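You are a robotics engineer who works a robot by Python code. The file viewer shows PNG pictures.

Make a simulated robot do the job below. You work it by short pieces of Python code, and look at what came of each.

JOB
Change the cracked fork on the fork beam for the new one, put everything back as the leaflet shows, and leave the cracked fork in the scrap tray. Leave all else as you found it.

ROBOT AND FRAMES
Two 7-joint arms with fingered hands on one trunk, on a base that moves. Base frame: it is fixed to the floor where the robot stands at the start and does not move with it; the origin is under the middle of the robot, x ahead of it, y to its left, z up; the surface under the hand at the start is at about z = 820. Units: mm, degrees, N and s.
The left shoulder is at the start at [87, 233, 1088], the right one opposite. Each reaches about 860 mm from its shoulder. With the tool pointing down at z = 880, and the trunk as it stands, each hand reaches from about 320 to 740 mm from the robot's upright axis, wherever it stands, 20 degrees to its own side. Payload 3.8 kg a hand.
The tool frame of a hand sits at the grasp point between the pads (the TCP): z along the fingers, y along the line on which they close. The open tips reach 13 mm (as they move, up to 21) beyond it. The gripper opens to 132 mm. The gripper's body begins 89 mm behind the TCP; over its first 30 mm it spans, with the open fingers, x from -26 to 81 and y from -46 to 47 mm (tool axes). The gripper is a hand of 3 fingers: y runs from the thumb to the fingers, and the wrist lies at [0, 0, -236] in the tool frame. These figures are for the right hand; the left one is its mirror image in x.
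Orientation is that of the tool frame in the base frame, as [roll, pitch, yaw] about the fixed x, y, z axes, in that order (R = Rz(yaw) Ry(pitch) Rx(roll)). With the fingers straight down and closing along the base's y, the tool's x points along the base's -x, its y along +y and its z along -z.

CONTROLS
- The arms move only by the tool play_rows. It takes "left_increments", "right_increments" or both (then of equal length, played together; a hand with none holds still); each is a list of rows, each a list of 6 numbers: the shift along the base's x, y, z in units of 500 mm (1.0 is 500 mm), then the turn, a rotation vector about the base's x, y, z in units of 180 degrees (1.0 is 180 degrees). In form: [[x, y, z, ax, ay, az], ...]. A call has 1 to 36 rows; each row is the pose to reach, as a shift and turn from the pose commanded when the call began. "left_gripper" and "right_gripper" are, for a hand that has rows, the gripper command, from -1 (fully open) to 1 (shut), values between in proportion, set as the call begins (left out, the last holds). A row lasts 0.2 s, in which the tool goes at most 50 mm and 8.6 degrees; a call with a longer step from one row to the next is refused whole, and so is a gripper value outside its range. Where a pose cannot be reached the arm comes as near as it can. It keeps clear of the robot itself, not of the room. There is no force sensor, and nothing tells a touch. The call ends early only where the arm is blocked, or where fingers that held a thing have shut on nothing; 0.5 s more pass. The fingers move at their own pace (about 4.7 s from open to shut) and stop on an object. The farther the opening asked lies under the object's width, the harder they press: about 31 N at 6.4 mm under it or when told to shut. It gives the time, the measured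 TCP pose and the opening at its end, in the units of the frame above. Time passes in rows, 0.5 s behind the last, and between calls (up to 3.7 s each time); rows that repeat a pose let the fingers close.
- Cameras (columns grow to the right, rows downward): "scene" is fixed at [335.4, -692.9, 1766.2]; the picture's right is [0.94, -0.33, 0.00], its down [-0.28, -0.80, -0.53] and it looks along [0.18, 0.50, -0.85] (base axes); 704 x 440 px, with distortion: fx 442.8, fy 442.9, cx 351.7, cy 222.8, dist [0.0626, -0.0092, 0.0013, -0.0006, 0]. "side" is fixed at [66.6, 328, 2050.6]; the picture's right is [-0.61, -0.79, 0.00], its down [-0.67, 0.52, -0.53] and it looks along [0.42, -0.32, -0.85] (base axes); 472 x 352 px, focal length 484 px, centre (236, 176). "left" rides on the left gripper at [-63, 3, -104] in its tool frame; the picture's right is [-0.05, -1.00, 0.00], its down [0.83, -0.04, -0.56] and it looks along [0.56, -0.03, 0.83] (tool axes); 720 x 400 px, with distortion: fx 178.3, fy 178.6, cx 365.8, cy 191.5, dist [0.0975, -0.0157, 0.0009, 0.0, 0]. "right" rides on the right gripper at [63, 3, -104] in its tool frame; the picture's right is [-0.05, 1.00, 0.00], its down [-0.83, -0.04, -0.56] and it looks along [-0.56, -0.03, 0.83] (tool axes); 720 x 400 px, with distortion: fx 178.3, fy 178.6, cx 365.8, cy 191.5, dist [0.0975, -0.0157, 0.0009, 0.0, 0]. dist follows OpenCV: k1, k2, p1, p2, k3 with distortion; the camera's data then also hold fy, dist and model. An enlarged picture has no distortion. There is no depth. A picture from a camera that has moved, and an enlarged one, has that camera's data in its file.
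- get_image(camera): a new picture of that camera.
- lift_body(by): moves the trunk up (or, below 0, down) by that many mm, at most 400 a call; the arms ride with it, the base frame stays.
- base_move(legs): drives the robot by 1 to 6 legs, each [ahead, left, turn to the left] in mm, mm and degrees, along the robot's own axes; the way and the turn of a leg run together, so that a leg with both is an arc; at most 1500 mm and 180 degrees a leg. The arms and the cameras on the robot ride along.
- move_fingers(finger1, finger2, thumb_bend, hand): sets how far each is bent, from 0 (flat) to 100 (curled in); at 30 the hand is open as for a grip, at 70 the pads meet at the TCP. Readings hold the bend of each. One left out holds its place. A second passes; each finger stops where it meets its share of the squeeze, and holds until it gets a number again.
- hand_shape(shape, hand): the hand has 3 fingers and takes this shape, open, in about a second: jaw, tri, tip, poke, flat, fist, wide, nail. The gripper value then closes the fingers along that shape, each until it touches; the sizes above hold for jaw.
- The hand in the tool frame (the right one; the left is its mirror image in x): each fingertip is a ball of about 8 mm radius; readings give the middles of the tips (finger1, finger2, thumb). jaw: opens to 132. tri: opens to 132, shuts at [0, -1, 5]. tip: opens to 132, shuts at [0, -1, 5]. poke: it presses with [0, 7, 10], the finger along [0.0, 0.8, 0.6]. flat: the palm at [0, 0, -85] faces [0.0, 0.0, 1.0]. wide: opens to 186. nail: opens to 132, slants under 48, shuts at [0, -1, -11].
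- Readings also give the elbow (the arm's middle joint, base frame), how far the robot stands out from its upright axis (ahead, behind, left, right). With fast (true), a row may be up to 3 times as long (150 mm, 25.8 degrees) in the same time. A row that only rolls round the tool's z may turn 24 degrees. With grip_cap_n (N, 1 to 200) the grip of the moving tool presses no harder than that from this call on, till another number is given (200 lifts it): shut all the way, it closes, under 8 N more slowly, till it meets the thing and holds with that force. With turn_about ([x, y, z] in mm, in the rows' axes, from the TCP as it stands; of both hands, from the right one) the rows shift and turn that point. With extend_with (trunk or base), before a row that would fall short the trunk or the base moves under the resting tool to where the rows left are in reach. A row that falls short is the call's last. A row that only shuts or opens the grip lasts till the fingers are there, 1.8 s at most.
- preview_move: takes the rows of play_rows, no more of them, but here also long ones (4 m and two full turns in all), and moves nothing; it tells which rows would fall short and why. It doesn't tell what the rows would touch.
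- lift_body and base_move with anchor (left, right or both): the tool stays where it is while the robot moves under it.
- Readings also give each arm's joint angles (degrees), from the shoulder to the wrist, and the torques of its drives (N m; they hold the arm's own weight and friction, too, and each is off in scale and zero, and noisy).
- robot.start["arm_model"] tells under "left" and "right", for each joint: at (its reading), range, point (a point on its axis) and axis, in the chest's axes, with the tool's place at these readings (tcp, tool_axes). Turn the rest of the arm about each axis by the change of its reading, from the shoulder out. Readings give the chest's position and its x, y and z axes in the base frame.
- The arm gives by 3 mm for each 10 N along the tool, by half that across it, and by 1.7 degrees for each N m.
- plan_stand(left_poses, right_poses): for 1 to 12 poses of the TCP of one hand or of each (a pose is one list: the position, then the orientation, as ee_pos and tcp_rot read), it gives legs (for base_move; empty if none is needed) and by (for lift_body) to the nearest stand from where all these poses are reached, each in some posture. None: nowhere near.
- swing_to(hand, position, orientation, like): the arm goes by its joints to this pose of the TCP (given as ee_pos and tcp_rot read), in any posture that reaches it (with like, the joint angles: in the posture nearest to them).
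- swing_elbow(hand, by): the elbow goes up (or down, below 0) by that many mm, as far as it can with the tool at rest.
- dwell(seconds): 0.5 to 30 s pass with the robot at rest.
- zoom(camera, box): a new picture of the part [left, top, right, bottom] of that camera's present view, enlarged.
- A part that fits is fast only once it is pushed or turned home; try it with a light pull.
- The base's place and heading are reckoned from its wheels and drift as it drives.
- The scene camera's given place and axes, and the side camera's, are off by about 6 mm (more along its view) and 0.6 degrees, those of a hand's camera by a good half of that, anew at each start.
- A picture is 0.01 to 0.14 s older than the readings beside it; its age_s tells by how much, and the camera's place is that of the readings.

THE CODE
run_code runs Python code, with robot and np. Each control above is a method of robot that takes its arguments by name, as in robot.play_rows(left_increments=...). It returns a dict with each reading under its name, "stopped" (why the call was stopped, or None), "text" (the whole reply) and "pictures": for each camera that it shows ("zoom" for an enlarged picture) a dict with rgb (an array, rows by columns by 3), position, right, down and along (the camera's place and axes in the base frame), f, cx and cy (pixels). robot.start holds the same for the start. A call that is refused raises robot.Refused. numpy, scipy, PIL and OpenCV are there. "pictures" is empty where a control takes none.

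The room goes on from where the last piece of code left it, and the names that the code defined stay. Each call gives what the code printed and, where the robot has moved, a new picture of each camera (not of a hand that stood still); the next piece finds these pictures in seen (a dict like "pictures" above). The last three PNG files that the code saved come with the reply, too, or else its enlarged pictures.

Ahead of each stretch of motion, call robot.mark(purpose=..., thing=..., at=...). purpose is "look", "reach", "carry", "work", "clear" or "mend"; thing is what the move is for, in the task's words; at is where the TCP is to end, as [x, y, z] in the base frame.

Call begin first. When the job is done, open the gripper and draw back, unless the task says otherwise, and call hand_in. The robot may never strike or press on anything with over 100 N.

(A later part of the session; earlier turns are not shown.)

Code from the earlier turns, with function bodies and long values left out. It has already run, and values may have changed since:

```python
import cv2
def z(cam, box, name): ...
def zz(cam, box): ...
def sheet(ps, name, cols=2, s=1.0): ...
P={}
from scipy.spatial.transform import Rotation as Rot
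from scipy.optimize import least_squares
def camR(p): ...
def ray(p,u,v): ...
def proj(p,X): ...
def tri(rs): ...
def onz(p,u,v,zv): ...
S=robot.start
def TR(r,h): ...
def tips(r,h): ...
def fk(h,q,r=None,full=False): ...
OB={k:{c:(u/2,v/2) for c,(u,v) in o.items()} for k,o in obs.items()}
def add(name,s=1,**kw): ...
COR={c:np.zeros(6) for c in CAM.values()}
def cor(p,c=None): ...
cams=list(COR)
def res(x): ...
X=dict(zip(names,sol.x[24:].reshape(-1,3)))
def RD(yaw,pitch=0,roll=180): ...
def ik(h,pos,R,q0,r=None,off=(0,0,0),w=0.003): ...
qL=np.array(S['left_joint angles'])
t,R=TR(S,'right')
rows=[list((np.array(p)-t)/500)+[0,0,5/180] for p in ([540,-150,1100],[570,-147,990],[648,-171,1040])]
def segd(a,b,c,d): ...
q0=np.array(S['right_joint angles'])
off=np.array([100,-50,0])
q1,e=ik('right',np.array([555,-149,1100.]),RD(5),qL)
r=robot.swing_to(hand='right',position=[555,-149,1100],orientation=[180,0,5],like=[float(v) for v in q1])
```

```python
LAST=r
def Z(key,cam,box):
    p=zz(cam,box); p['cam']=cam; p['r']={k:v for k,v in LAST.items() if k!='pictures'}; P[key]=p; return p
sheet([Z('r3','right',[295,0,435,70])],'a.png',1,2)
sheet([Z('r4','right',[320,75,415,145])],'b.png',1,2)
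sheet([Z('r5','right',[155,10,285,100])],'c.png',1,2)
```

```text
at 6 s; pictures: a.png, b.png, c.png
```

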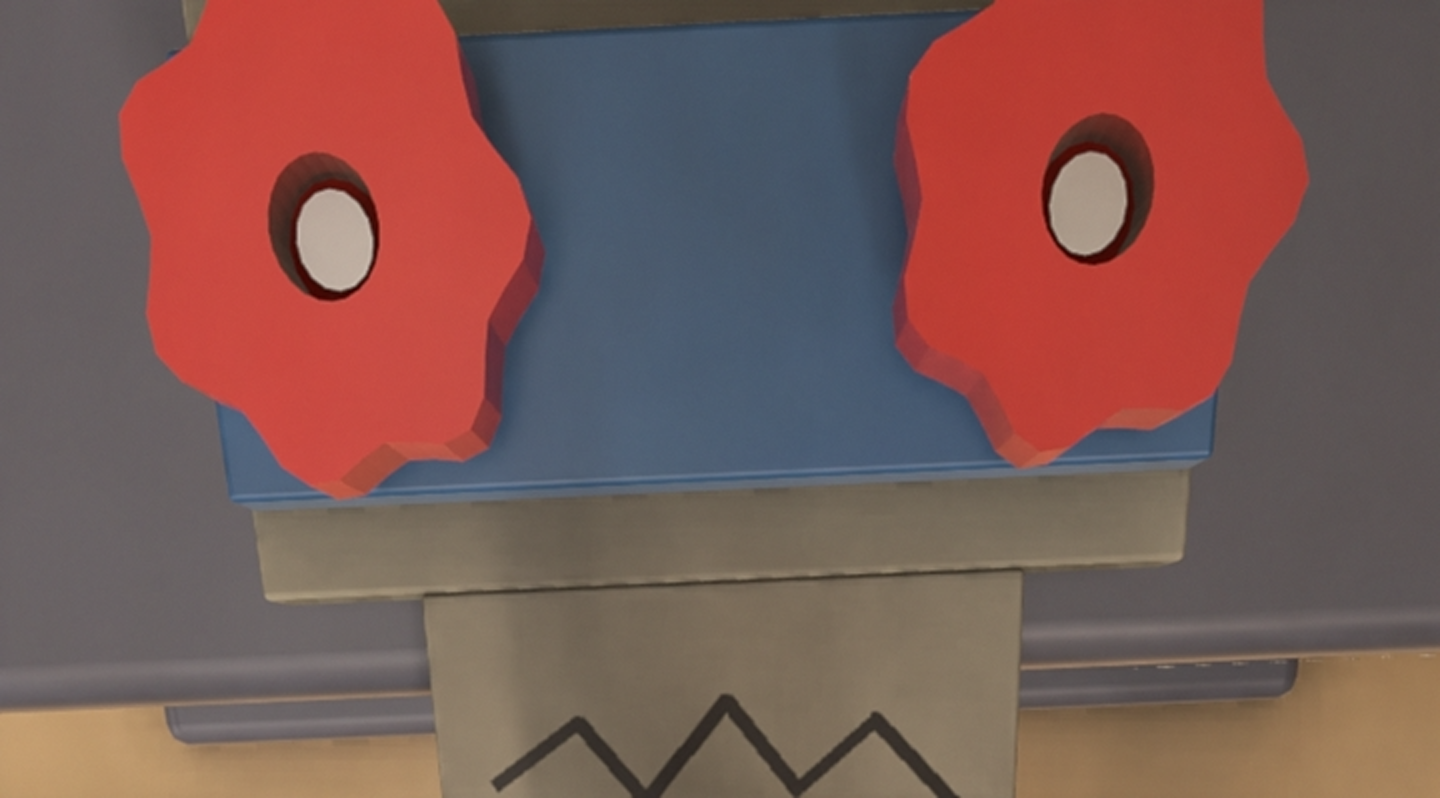

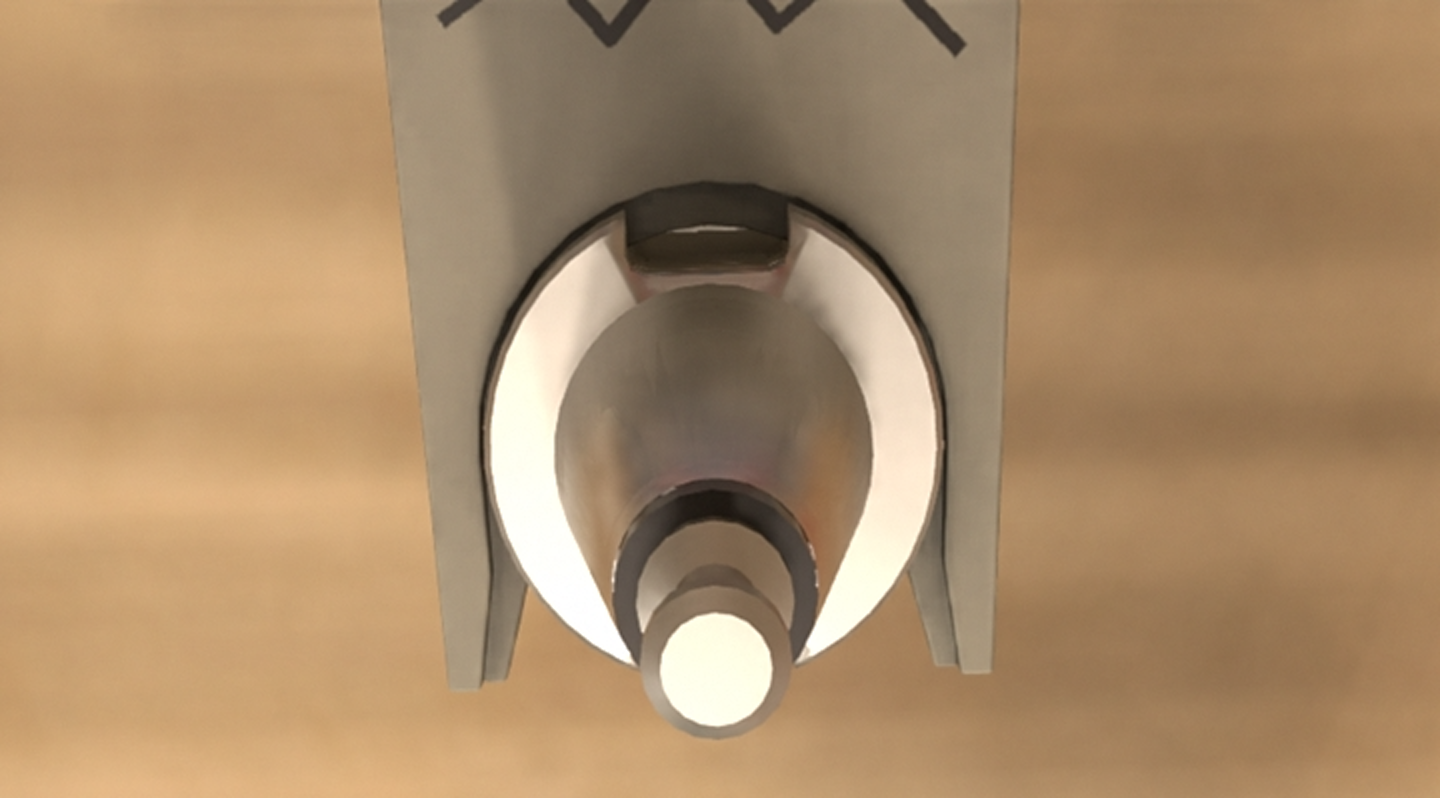

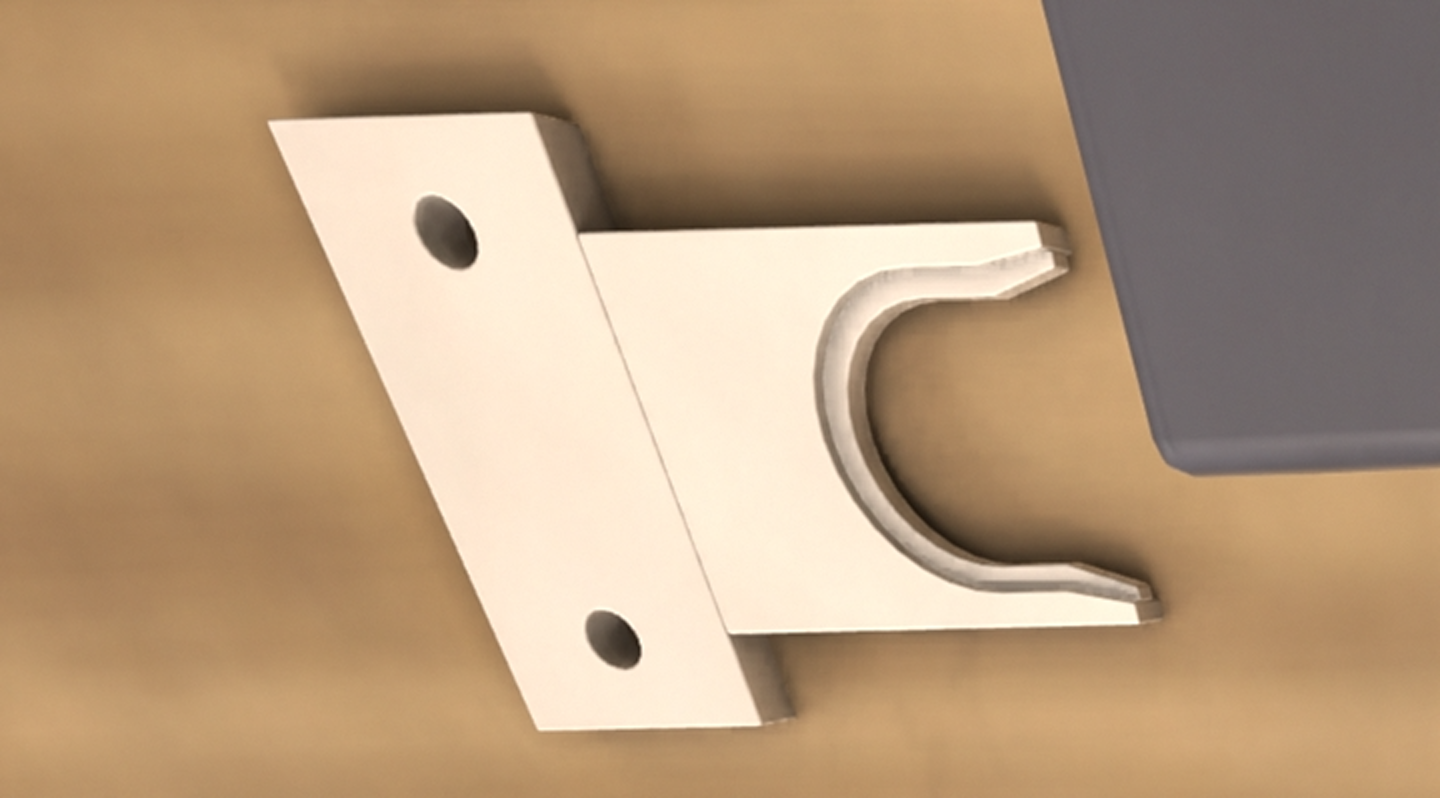

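```python
add('kL',2,r3=(324,226)); add('kR',2,r3=(1098,189)); add('stud',2,r4=(716.5,669))
add('fFL',2,r3=(266,597)); add('fFR',2,r3=(1183,559)); add('bFL',2,r3=(229,499)); add('bFR',2,r3=(1212,456))
add('tL',2,r4=(448,688)); add('tR',2,r4=(992,671))
add('nA',2,r5=(613.5,639.5)); add('nB',2,r5=(446,232),sc2=(783,259)); add('nBA',2,r5=(538,730)); add('nFA',2,r5=(762,724))
add('nBB',2,r5=(268,121),sc2=(811,152)); add('nFB',2,r5=(533,113),sc2=(910,319)); add('ntA',2,r5=(1140,624)); add('ntB',2,r5=(1035,221),r2=(432,504))
LEVEL=[['kL','kR'],['fFR','fFL','tR','tL'],['bFR','bFL'],['nA','nB','nBA','nFA','ntA','nBB','nFB','ntB'],['lTL','lTR'],['lBL','lBR']]
PC={}
def pkey(p): return (p['cam'],)+tuple(np.round(p['position'],1))
def BA(extra=None):
    global X
    names=list(OB); used=sorted({c for n in names for c in OB[n]})
    poses=sorted({pkey(P[c]) for c in used if P[c]['cam'] in('left','right')})
    X0=np.array([tri([ray(cor(P[c]),*uv) for c,uv in OB[n].items()])[0] for n in names])
    n0=24+6*len(poses)
    def res(x):
        C={c:x[6*i:6*i+6] for i,c in enumerate(cams)}; D={k:x[24+6*i:30+6*i] for i,k in enumerate(poses)}
        X=dict(zip(names,x[n0:].reshape(-1,3))); r=[]
        Q={k:cor(P[k],C[P[k]['cam']]+D.get(pkey(P[k]),0)) for k in used}
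        for n in names:
            for c,uv in OB[n].items(): r+=list((proj(Q[c],X[n])-uv)/0.8)
        for c in cams:
            s=np.array([3.5,3.5,6,.35,.35,.35])*(1 if c[0]=='s' else .55); r+=list(C[c]/s)
        for k in poses: r+=list(D[k]/np.array([.4,.4,.4,.1,.1,.1]))
        for grp in LEVEL:
            zs=np.array([X[g][2] for g in grp]); r+=list((zs-zs.mean())/0.2)
        r.append((X['nA'][2]-10.5-X['tab'][2])/1.5)
        if extra: r+=extra(X,Q)
        return np.array(r)
    sol=least_squares(res,np.r_[np.concatenate([COR[c] for c in cams]),np.zeros(6*len(poses)),X0.ravel()])
    sd=np.sqrt(np.diag(np.linalg.inv(sol.jac.T@sol.jac)))
    for i,c in enumerate(cams): COR[c]=sol.x[6*i:6*i+6]; print(c,np.round(COR[c],2).tolist(),np.round(sd[6*i:6*i+6],2).tolist())
    for i,k in enumerate(poses): PC[k]=sol.x[24+6*i:30+6*i]; print('  pose',np.round(PC[k],2).tolist())
    X=dict(zip(names,sol.x[n0:].reshape(-1,3)))
    for n,s in zip(names,sd[n0:].reshape(-1,3)): print(n,X[n],s)
    print(sol.cost,len(sol.fun))
BA()
print(np.linalg.norm(X['kL']-X['kR']),np.linalg.norm(X['nA']-X['nB']))
for a,b in [('kL','kR'),('fFL','fFR'),('bFL','bFR'),('tL','tR')]:
    d=X[a]-X[b]; print(np.degrees(np.arctan2(-d[0],d[1])),np.linalg.norm(d))
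d=(X['kL']+X['kR']-X['tL']-X['tR'])/2; print(np.degrees(np.arctan2(d[1],d[0])))
```

```text
scene [-0.18, -3.07, -3.23, 0.02, 0.22, -0.22] [1.55, 1.59, 3.23, 0.08, 0.09, 0.13]
side [0.08, -0.37, -4.42, -0.26, 0.05, -0.01] [2.64, 2.51, 3.89, 0.11, 0.12, 0.11]
right [-1.23, 1.45, 6.18, 0.06, 0.1, 0.28] [0.51, 1.11, 1.55, 0.09, 0.09, 0.11]
left [1.13, -2.0, -2.96, -0.01, -0.0, -0.1] [1.36, 1.26, 1.67, 0.15, 0.16, 0.15]
  pose [0.05, -0.09, -0.04, -0.0, -0.0, -0.03]
  pose [-0.02, -0.05, 0.08, -0.01, 0.08, -0.04]
  pose [-0.04, 0.11, 0.01, 0.03, -0.06, 0.11]
kL [ 642.1 -113.1  999.8] [0.8 0.6 2. ]
kR [ 646.8 -172.7  999.8] [0.8 0.6 2. ]
stud [ 568.5 -148.7 1044.2] [0.6 0.5 1.9]
fFR [ 626.2 -189.2  967.1] [0.8 0.6 2. ]
fFL [619.3 -99.9 967.1] [0.8 0.6 2. ]
bFR [ 633.  -188.5  977.8] [0.8 0.6 2. ]
bFL [626.1 -99.5 978. ] [0.8 0.6 2. ]
tR [ 547.2 -180.   966.9] [0.6 0.5 2. ]
tL [ 542.7 -121.3  966.9] [0.6 0.5 2. ]
nA [573.6 109.2 837.4] [0.9 1.2 2.4]
nBA [557.5 129.6 837.5] [0.9 1.3 2.4]
nFA [560.2  86.3 837.4] [0.9 1.1 2.4]
ntA [580.6   9.7 837.4] [0.8 0.9 2.4]
lTL [ 916.2  236.3 1090.9] [2.5 2.2 2.3]
lTR [ 949.4 -181.4 1090.9] [2.5 1.4 2.3]
lBR [ 800.5 -191.8  830.5] [2.3 1.7 3.4]
lBL [770.2 224.1 830.5] [2.4 2.3 3.4]
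tab [1062.4 -644.2  826.1] [3.1 2.5 2.8]
nB [633.4 113.  837.4] [1.  1.3 2.4]
nBB [646.7 135.5 837.4] [1.1 1.3 2.4]
nFB [649.5  91.9 837.4] [1.1 1.2 2.4]
ntB [639.1  13.9 837.4] [1.  1.  2.4]
25.394407304299893 211
59.80003706065459 59.947077020763935
4.508799620810576 59.80003706065459
4.3988300396562785 89.5769345426316
4.430327554781932 89.28814372187477
4.360676781736005 58.93817413936032
4.483541521435176
at 6 s; pictures: none, as the robot has not moved
```

```python
def ball(im,p,C,rad,s=1,col=(255,255,0)):
    o=np.array(p['position']); d=C-o; L=np.linalg.norm(d); d=d/L
    a=np.cross(d,[0.3,0.1,1]); a/=np.linalg.norm(a); b=np.cross(d,a)
    th=np.linspace(0,2*np.pi,40,endpoint=False)[:,None]
    pts=C-d*rad*rad/L+rad*np.sqrt(1-(rad/L)**2)*(a*np.cos(th)+b*np.sin(th))
    for u in proj(p,pts): cv2.circle(im,(int(round((u[0]+.5)*s-.5)),int(round((u[1]+.5)*s-.5))),1,col,-1)
ims=[]
for k,cam,box in [('r6','right',[205,160,285,220]),('r7','right',[455,135,550,215]),('sc7','scene',[355,150,405,200]),('si5','side',[230,140,270,180])]:
    p=Z(k,cam,box); im=p['rgb'].copy()
    for C in tips(LAST,'right'): ball(im,cor(p),C,8)
    ims.append(im)
sheet(ims,'a.png',2,1.3)
```

```text
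at 6 s; pictures: a.png
```

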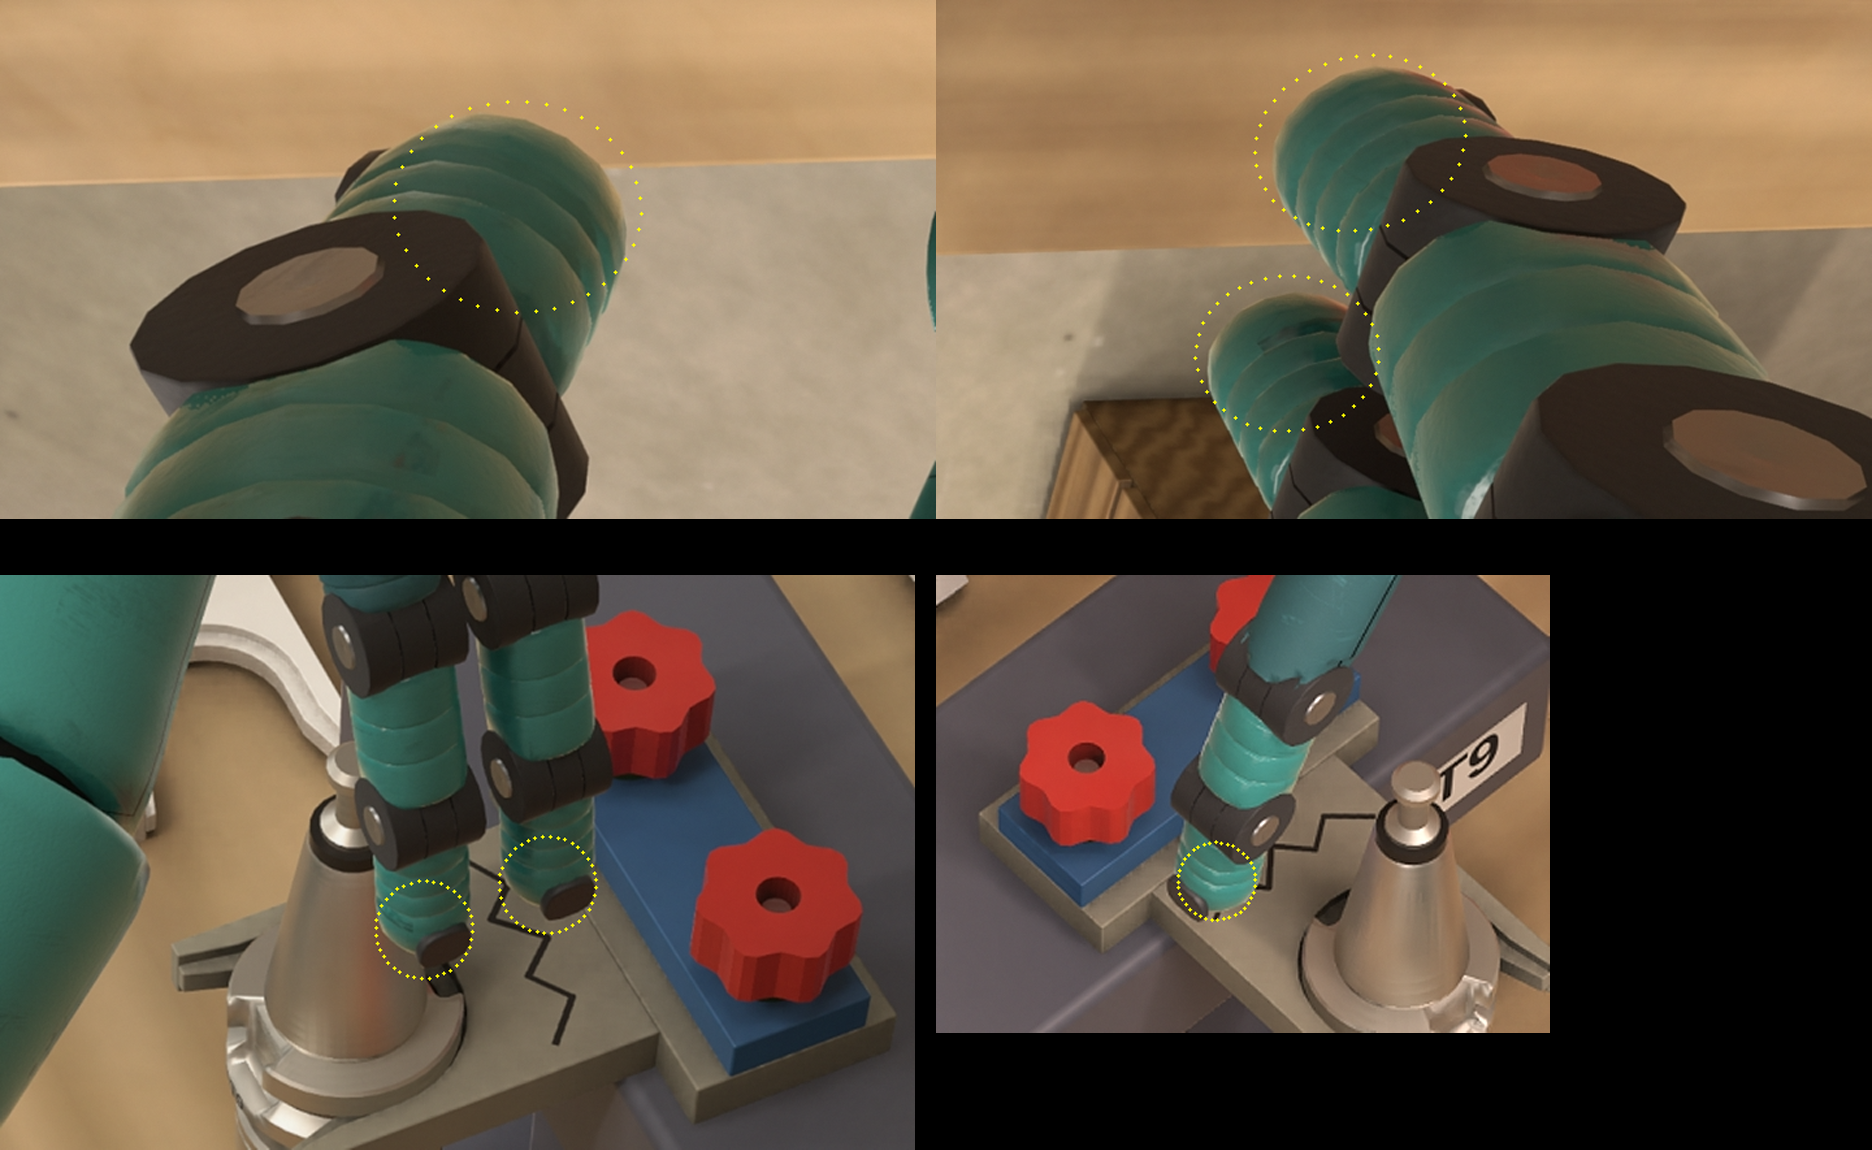

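```python
CMD={'right':[np.array([555,-149,1100.]),RD(5)],'left':[np.array(S['left_ee_pos']),RD(180)]}
def G(w): return float(np.clip(1-w/66,-1,1))
def mkrows(h,poses):
    t0,R0=CMD[h]
    return [[float(v) for v in np.r_[(np.array(t)-t0)/500,Rot.from_matrix(R@R0.T).as_rotvec()/np.pi]] for t,R in poses]
def brief(r,h='right'):
    print('t',r['time'],'stop',r['stopped'],'pos',r[h+'_ee_pos'],'cmd',CMD[h][0],'rot',r[h+'_tcp_rot'],'open',r[h+'_opening'])
    print('  tips',r[h+'_fingertips'],'q',r[h+'_joint angles'],'\n  tq',r[h+'_joint torques'],'chest',r['chest position'],'base',r['robot x, y, heading'])
    ex=[k for k in r if k not in S and k!='pictures']
    for k in ex: print('  ',k,r[k])
LOG=[]
def play(poses,h='right',w=None,quiet=False,**kw):
    global LAST
    a={h+'_increments':mkrows(h,poses)}
    if w is not None: a[h+'_gripper']=G(w)
    r=robot.play_rows(**a,**kw); LAST=r
    CMD[h]=[np.array(poses[-1][0],float),poses[-1][1]]
    LOG.append((CMD[h][0].copy(),CMD[h][1].copy(),{k:v for k,v in r.items() if k!='pictures'}))
    if r['stopped']: print(r['text'])
    if not quiet: brief(r,h)
    return r
def line(t1,R1=None,n=None,h='right',start=None,ease=True,v=30,wv=7):
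    t0,R0=start or CMD[h]; t1=np.array(t1,float); R1=R0 if R1 is None else R1
    rv=Rot.from_matrix(R1@R0.T).as_rotvec()
    if n is None: n=int(np.ceil(max(np.linalg.norm(t1-t0)/v,np.degrees(np.linalg.norm(rv))/wv,1)*(1.5 if ease else 1)))
    s=np.arange(1,n+1)/n
    if ease: s=s*s*(3-2*s)
    return [(t0+(t1-t0)*k,Rot.from_rotvec(rv*k).as_matrix()@R0) for k in s]
def hold(n,h='right'): return [tuple(CMD[h])]*n
YAW=4.45
ex=np.array([np.cos(np.radians(YAW)),np.sin(np.radians(YAW)),0]); ey=np.array([-ex[1],ex[0],0]); ez=np.array([0,0,1.])
H0=np.r_[X['stud'][:2],0]
HG=H0+ey*1.0+ez*995
ps=line(HG,RD(YAW),n=12)
# sideways part first, so that the fingers come down straight
ps=[(np.r_[(CMD['right'][0]+(HG-CMD['right'][0])*min(1,(i+1)/6))[:2],t[2]],R) for i,(t,R) in enumerate(ps)]
print(robot.preview_move(right_increments=mkrows('right',ps))['text'])
r=play(ps,w=46)
sheet([Z('r8','right',[290,120,440,260])],'a.png',1,2)
sheet([Z('sc8','scene',[345,155,405,215]),Z('si6','side',[240,145,290,195])],'b.png',2,1.3)
```

```text
every row is in reach
right fingertips at the last pose, as now bent (base frame): [[586.0, -221.0, 990.0], [562.0, -222.0, 990.0], [563.0, -73.0, 991.0]]
t 8.3 stop None pos [569.2, -147.1, 993.7] cmd [ 568.5 -147.7  995. ] rot [180.0, 0.1, 4.8] open 46.2
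  tips [[11.5, 30.9, 4.9], [-12.4, 31.5, 5.7], [0.6, -31.5, 3.8]] q [127.3, 57.5, -79.7, 81.0, -73.6, 97.1, -42.2] 
  tq [16.3, 3.99, 6.35, -0.98, -0.11, -0.06, -0.04] chest [41.3, 0.9, 1077.1] base [-4.3, -0.9, -0.1]
   right joints allow a turn about the tool's z of [220.0, -130.0]
at 8 s; pictures: scene, right, side, a.png, b.png
```

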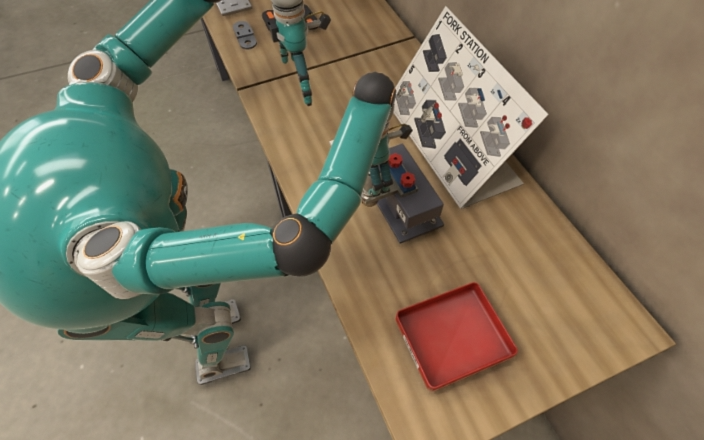

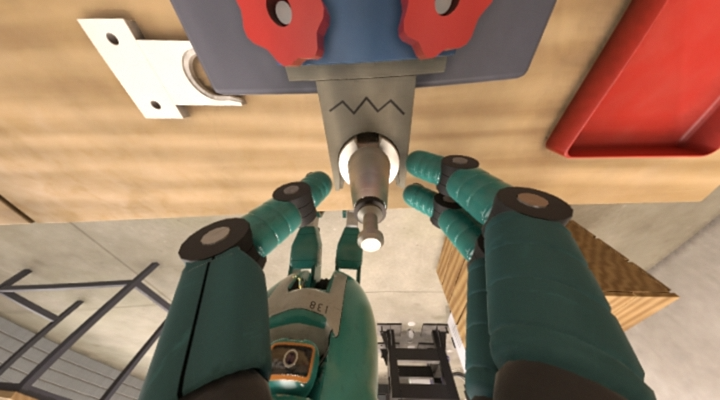

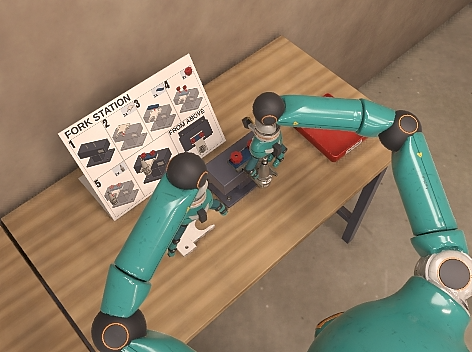

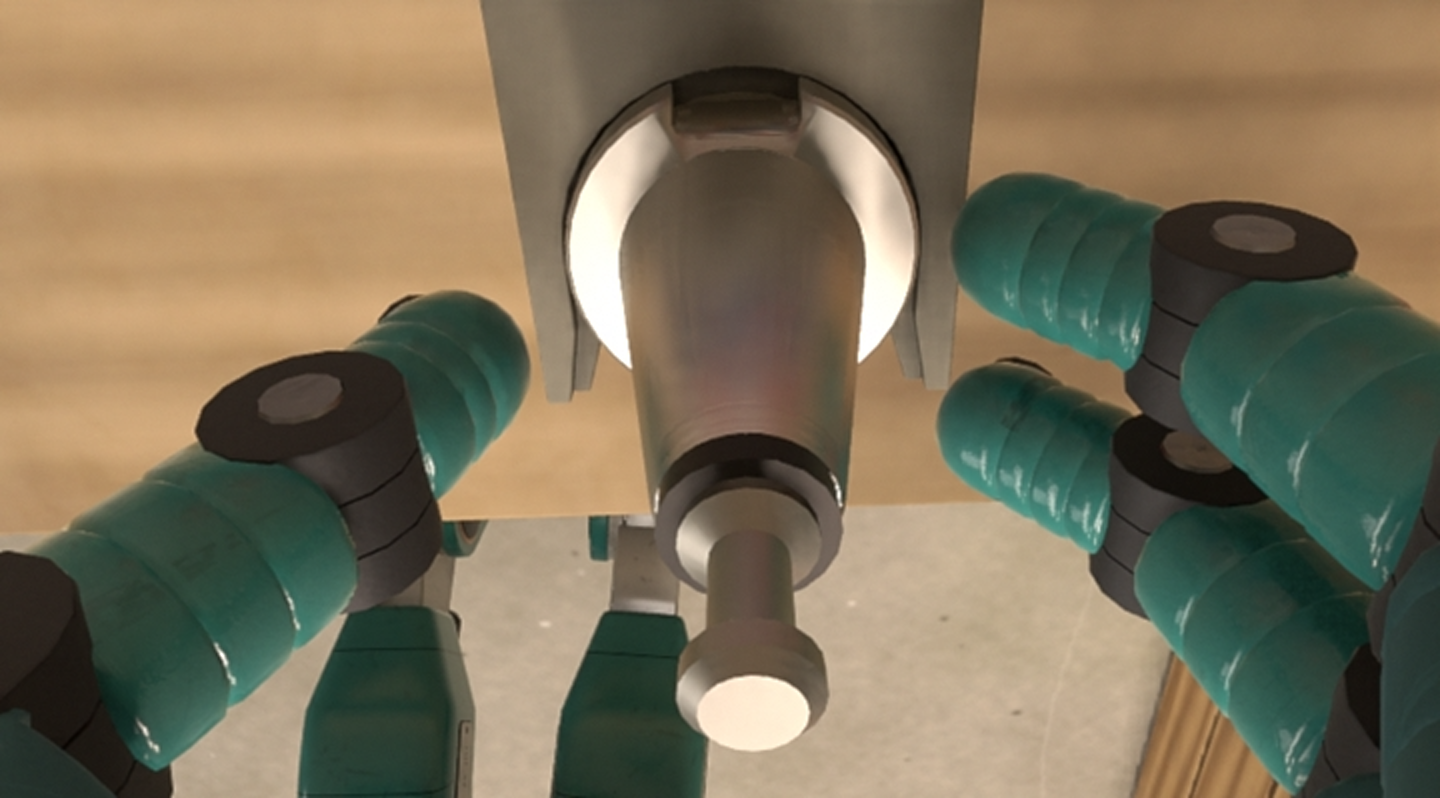

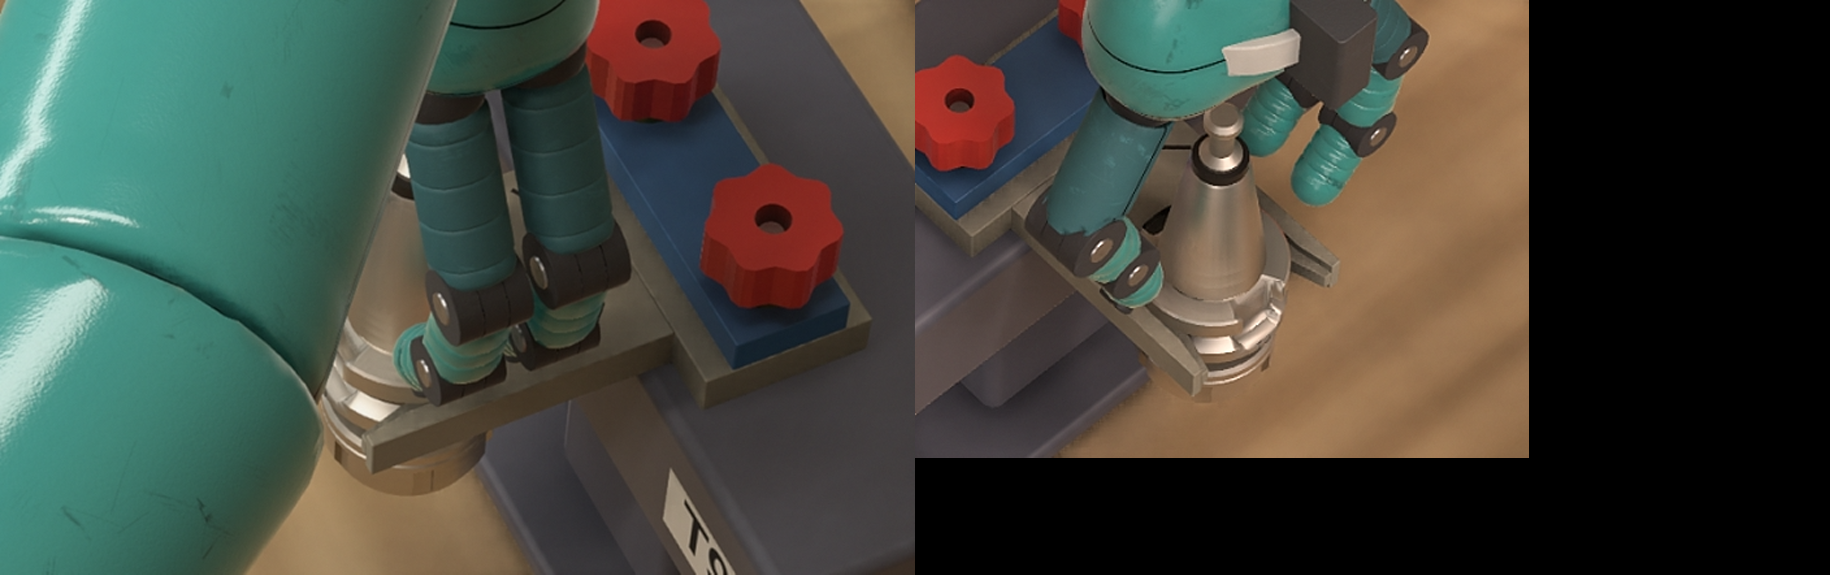

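```python
sheet([Z('r9','right',[255,0,465,100])],'a.png',1,2)
sheet([Z('r10','right',[70,10,250,125])],'b.png',1,2)
sheet([Z('r11','right',[160,120,590,290])],'c.png',1,2)
```

```text
at 8 s; pictures: a.png, b.png, c.png
```

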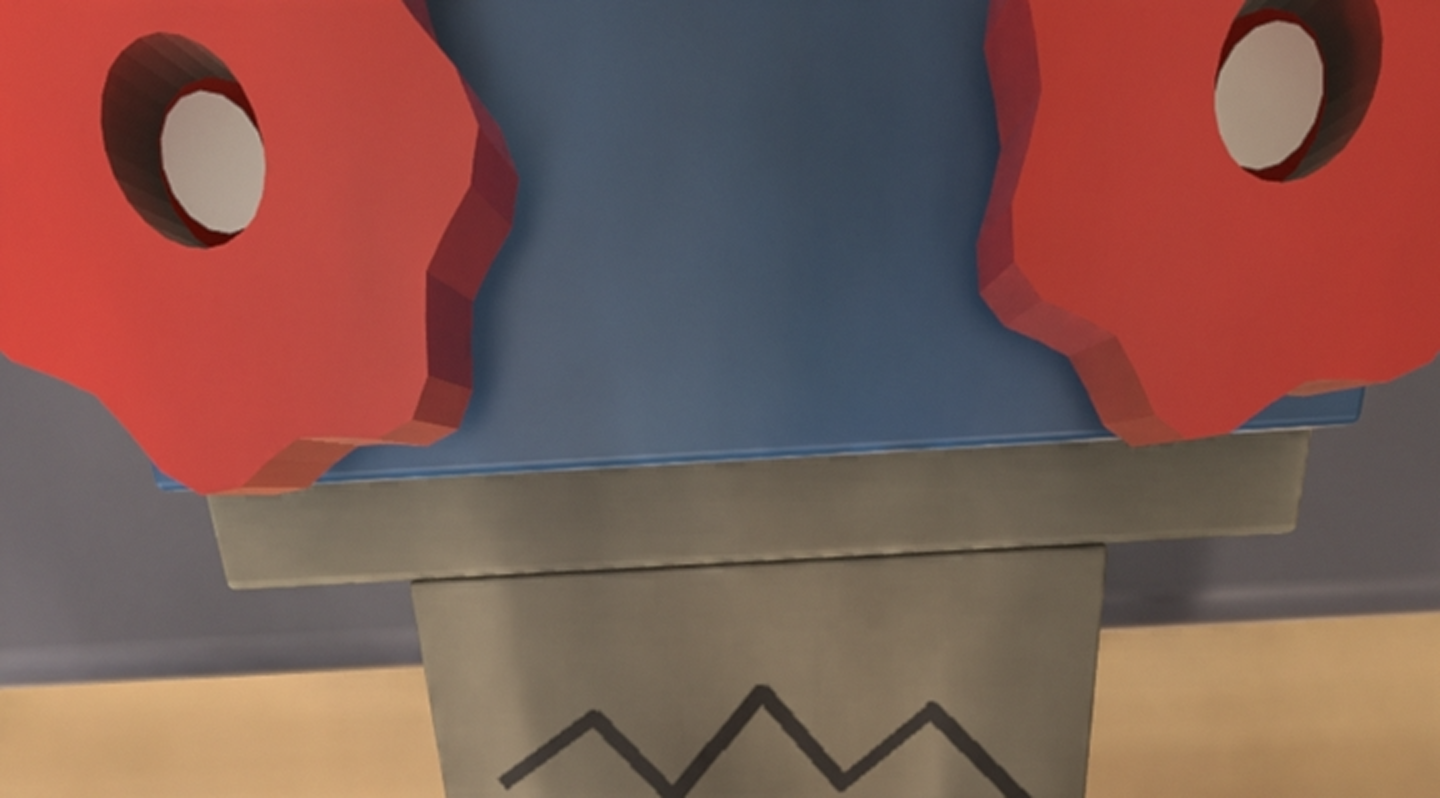

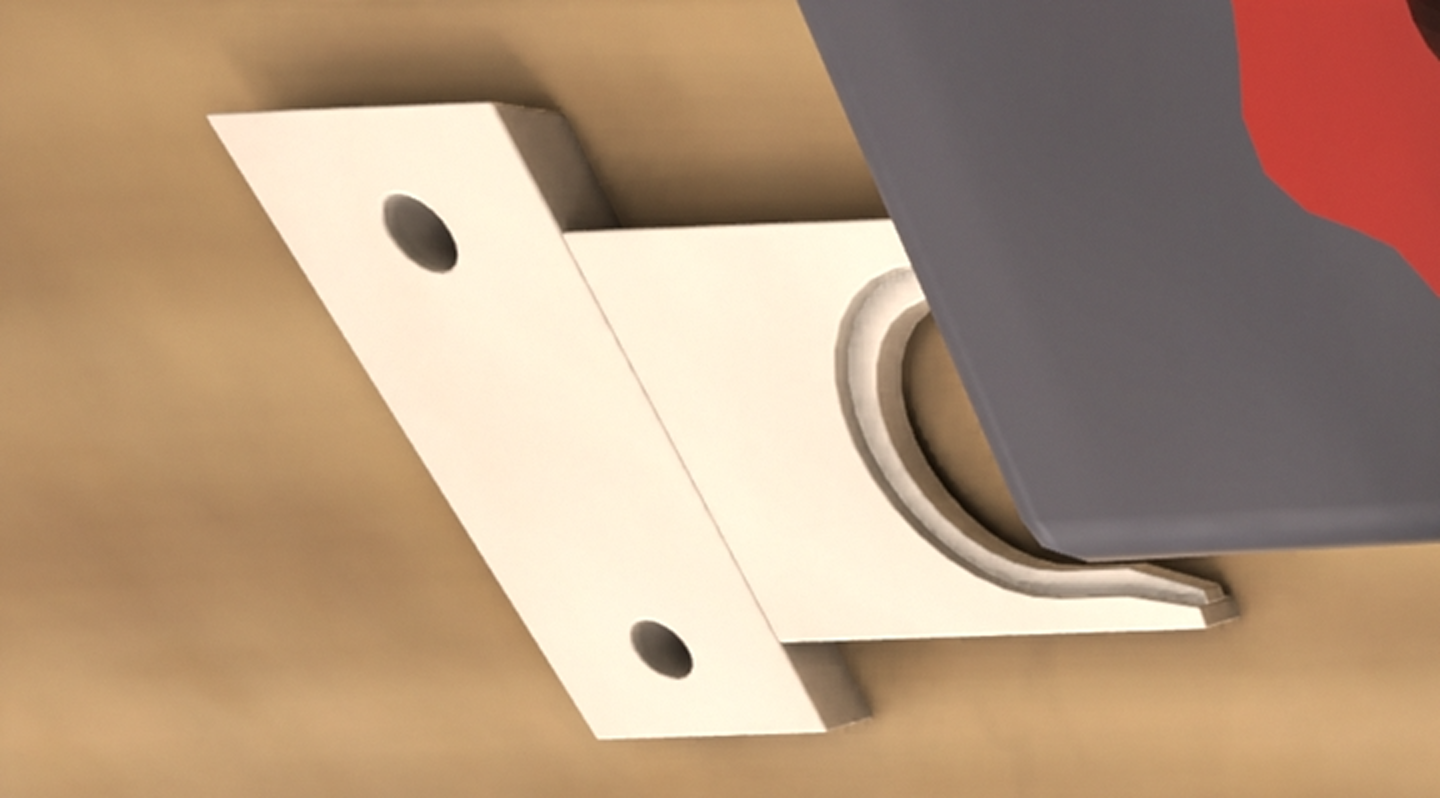

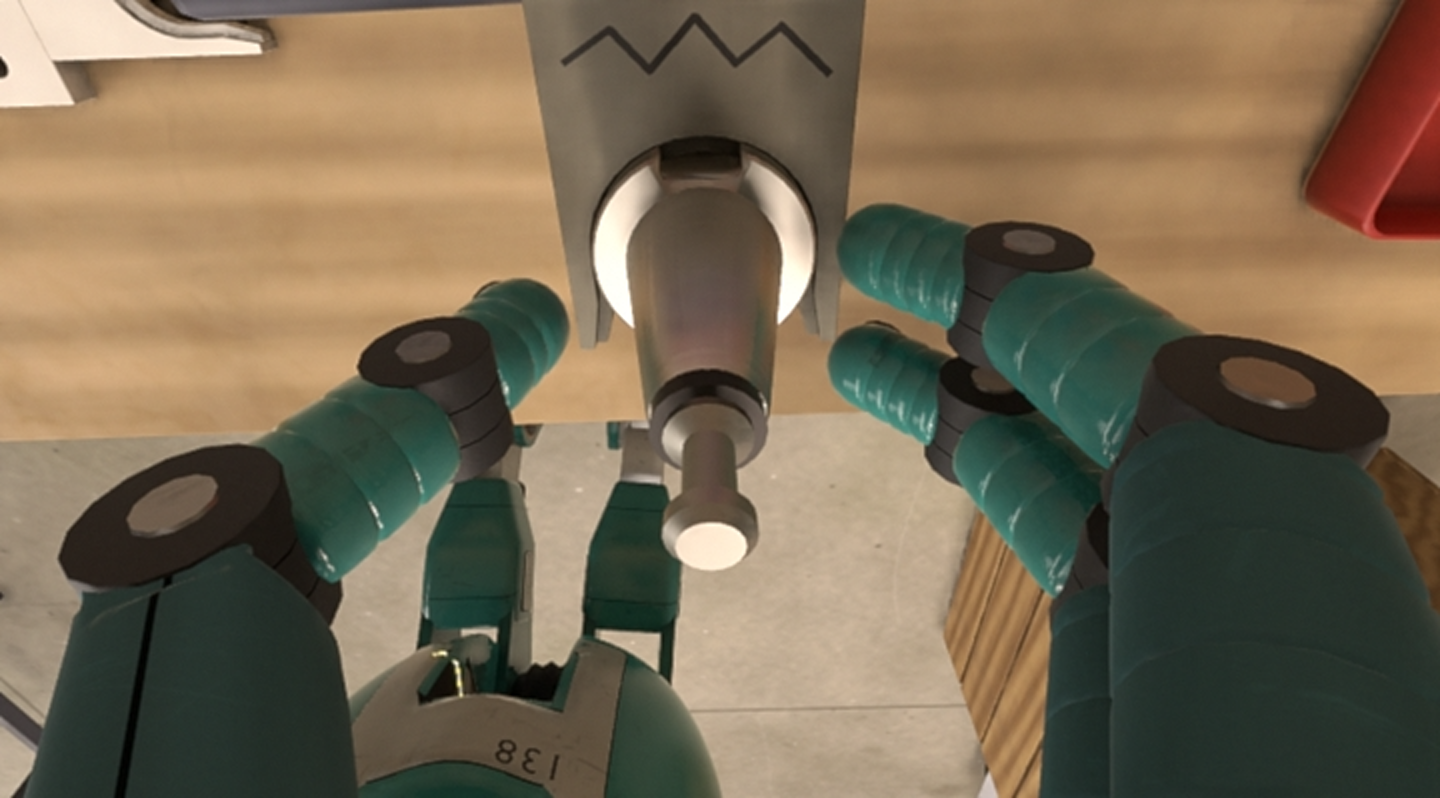

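```python
add('kL',2,r9=(183,141)); add('stud',2,r8=(753.5,713)); add('fFL',2,r9=(229,588)); add('fFR',2,r9=(1295,530)); add('bFL',2,r9=(159,489)); add('bFR',2,r9=(1360,422))
add('tL',2,r8=(547,402)); add('tR',2,r8=(948,388))
add('nA',2,r10=(661.5,649)); add('nB',2,r10=(420,233)); add('nBA',2,r10=(598,739)); add('nFA',2,r10=(827,731)); add('nBB',2,r10=(207,115)); add('nFB',2,r10=(494,102)); add('ntA',2,r10=(1206,628))
BA()
def corp(p): return cor(p,COR[p['cam']]+PC.get(pkey(p),0))
def onaxis(p,u,v,xy):
    o,d=ray(p,u,v); s=(np.array(xy[:2])-o[:2])@d[:2]/(d[:2]@d[:2]); return o+s*d
print('stud tops',onaxis(corp(P['r9']),107,81,X['kL']),onaxis(corp(P['r9']),634.5,47.5,X['kR']),onaxis(corp(P['r3']),167.5,120,X['kL']),onaxis(corp(P['r3']),544,102,X['kR']))
t,R=TR(LAST,'right')
for a,b in [((425,373),(461,136)),((441,303),(490,50))]:
    Y,e=tri([ray(cor(P['sc8']),a[0]/1.3,a[1]/1.3),ray(cor(P['si6']),b[0]/1.3,b[1]/1.3)]); print('hub',R.T@(Y-t),e)
def ontoolx(p,u,v,xv):
    t,R=TR(p['r'],p['cam']); o,d=ray(cor(p),u,v); o=R.T@(o-t); d=R.T@d; return o+d*(xv-o[0])/d[0]
for uv,xv in [((1029,242),21.5),((1268,382),22.5),((423,347),11),((172,505),12),((1092,255),20.5),((359,371),10)]: print(ontoolx(P['r11'],uv[0]/2,uv[1]/2,xv))
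c=corp(P['r3'])
for uv in [(120,118),(150,238),(147,315),(158,355),(243,412),(283,468),(328,488),(389,444),(447,445),(483,404),(489,320),(531,222),(520,180),(474,115),(269,215),(379,235),(297,235),(374,243)]:
    d=onz(c,uv[0]/2,uv[1]/2,X['kL'][2])-X['kL']; print(round(np.linalg.norm(d),1),round(np.degrees(np.arctan2(d[1],d[0]))),end=' | ')
```

```text
scene [-0.69, -3.71, -1.41, 0.03, 0.19, -0.24] [1.5, 1.49, 2.76, 0.07, 0.09, 0.12]
side [0.69, -1.04, -2.29, -0.25, 0.07, -0.04] [2.6, 2.46, 3.26, 0.11, 0.12, 0.11]
right [-1.16, 1.99, 6.88, 0.02, 0.07, 0.31] [0.47, 1.07, 1.5, 0.08, 0.09, 0.11]
left [1.54, -2.03, -3.09, -0.02, -0.02, -0.13] [1.28, 1.23, 1.65, 0.15, 0.16, 0.15]
  pose [0.07, -0.09, -0.05, -0.0, -0.0, -0.03]
  pose [-0.01, -0.02, 0.05, 0.01, 0.1, -0.06]
  pose [0.04, 0.0, -0.35, -0.01, -0.03, 0.08]
  pose [-0.08, 0.11, 0.4, 0.01, -0.05, 0.06]
kL [ 641.8 -113.3 1000.4] [0.6 0.6 1.9]
kR [ 646.5 -172.8 1000.4] [0.6 0.5 1.9]
stud [ 568.4 -148.9 1044.9] [0.5 0.4 1.8]
fFR [ 626.  -189.3  967.7] [0.6 0.5 1.9]
fFL [ 619.  -100.2  967.7] [0.6 0.5 1.9]
bFR [ 632.8 -188.5  978.4] [0.6 0.5 1.9]
bFL [625.9 -99.9 978.5] [0.6 0.6 1.9]
tR [ 547.2 -180.   967.5] [0.5 0.4 1.9]
tL [ 542.8 -121.5  967.5] [0.5 0.5 1.9]
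nA [573.7 108.6 838. ] [0.8 1.  2.1]
nBA [557.6 129.  838.2] [0.8 1.  2.1]
nFA [560.4  85.7 838.1] [0.8 0.9 2.1]
ntA [580.7   9.3 838.1] [0.7 0.7 2.1]
lTL [ 915.7  235.3 1091. ] [2.3 2.  2.2]
lTR [ 948.6 -181.5 1091. ] [2.2 1.4 2.2]
lBR [ 800.1 -191.9  831.2] [2.1 1.7 3.2]
lBL [770.  223.2 831.2] [2.3 2.  3.2]
tab [1061.4 -643.3  826.6] [2.8 2.2 2.5]
nB [633.4 112.4 838.1] [0.9 1.  2.1]
nBB [646.8 134.8 838.1] [1.  1.1 2.1]
nFB [649.6  91.2 838.1] [0.9 1.  2.1]
ntB [639.1  13.4 838.1] [0.8 0.8 2.1]
30.91197780588083 247
stud tops [ 641.8 -113.3  995.6] [ 646.5 -172.7  995.3] [ 641.8 -113.2  995.1] [ 646.4 -172.8  995. ]
hub [-20.   45.6 -19.1] [0.1, 0.1]
hub [-20.7  52.9 -54.5] [0.5, 0.5]
[ 21.5  43.5 -23.5]
[ 22.5  50.  -55.3]
[ 11.  -36.8 -25.5]
[ 12.  -51.8 -54.7]
[ 20.5  50.4 -25.9]
[ 10.  -44.5 -29.3]
15.9 70 | 13.6 96 | 15.5 112 | 16.1 121 | 13.7 148 | 15.7 163 | 16.2 177 | 13.8 -162 | 15.8 -145 | 15.7 -131 | 13.6 -112 | 16.0 -87 | 15.5 -78 | 13.5 -60 | 4.2 85 | 4.2 -95 | 2.3 107 | 3.9 -103 |
at 8 s; pictures: none, as the robot has not moved
```

```python
ps=line(CMD['right'][0]+[-0.7,-0.6,-3.5],n=2); ps+=[ps[-1]]*5
r=play(ps,w=0)
HCMD=CMD['right'][0].copy(); HPOSE=TR(r,'right')
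sheet([Z('h1','right',[290,120,440,260])],'a.png',1,2)
```

```text
t 10.1 stop None pos [568.0, -147.2, 991.1] cmd [ 567.8 -148.3  991.5] rot [179.9, 0.1, 4.8] open 20.0
  tips [[11.7, 16.3, 4.3], [-12.9, 14.0, 4.3], [0.9, -18.4, 3.0]] q [126.9, 57.8, -79.8, 81.7, -73.7, 96.7, -41.9] 
  tq [16.76, 3.42, 6.71, -1.29, -0.28, -0.12, 0.02] chest [41.3, 0.9, 1077.0] base [-4.3, -0.9, -0.1]
   right joints allow a turn about the tool's z of [220.0, -130.0]
at 10 s; pictures: scene, right, side, a.png
```

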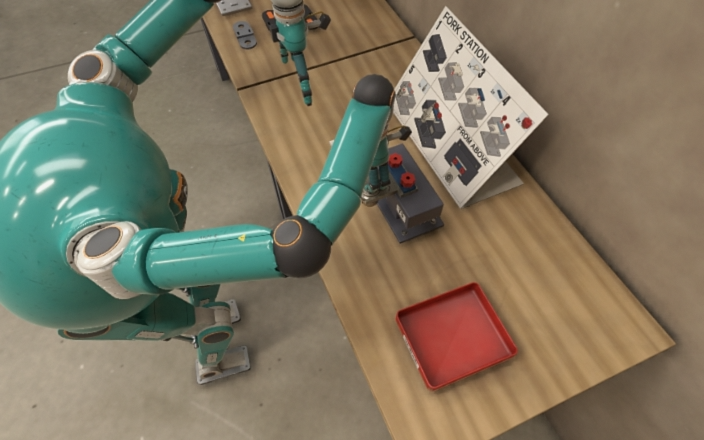

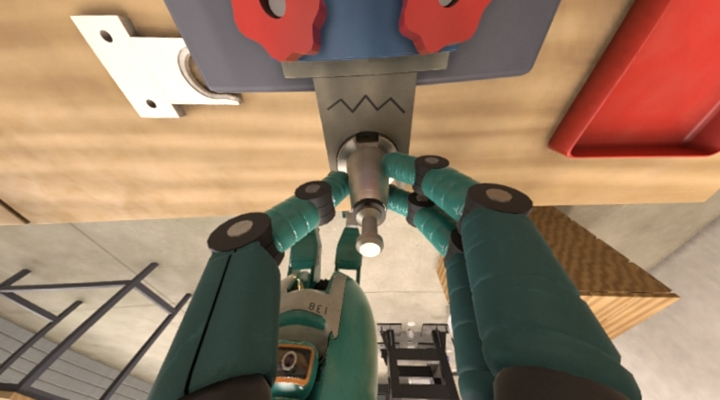

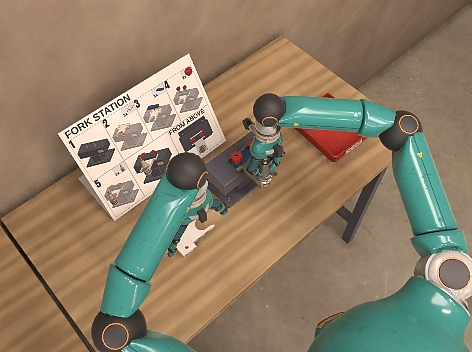

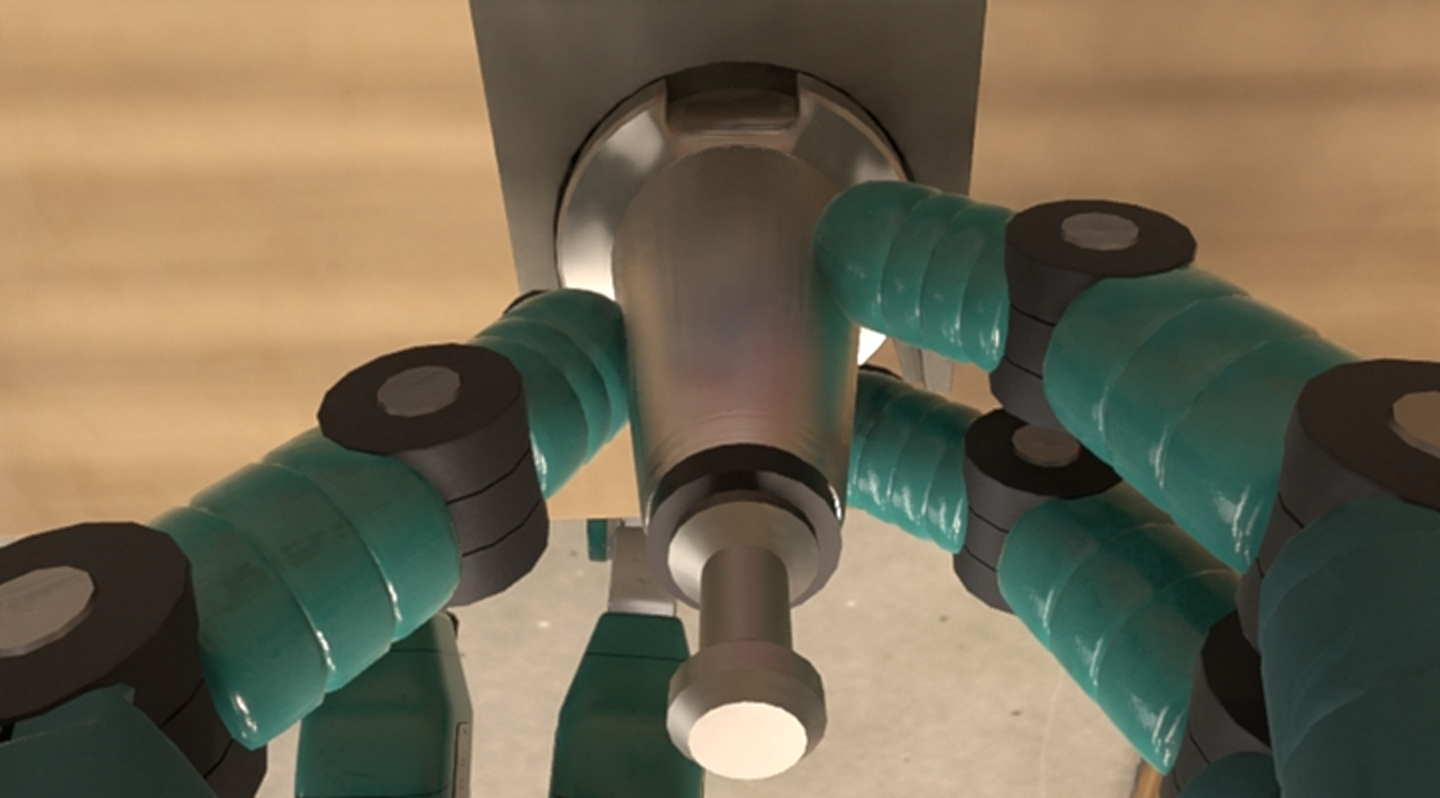

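```python
robot.mark(purpose='work',thing='tool holder',at=[float(v) for v in HCMD-ex*55])
r=play(line(HCMD-ex*12,n=5,ease=False))
sheet([Z('h2','right',[290,120,440,260])],'a.png',1,2)
```

```text
t 11.4 stop None pos [556.6, -149.2, 991.6] cmd [ 555.8 -149.2  991.5] rot [179.9, 0.0, 4.8] open 19.9
  tips [[12.8, 15.7, 4.7], [-12.9, 14.0, 4.3], [0.9, -18.4, 3.0]] q [126.9, 59.4, -79.4, 85.2, -73.5, 96.5, -40.0] 
  tq [15.85, 3.24, 6.48, -0.9, 0.39, 0.15, 0.0] chest [41.4, 0.9, 1077.1] base [-4.3, -0.9, -0.1]
   right joints allow a turn about the tool's z of [220.0, -130.0]
at 11 s; pictures: scene, right, side, a.png
```

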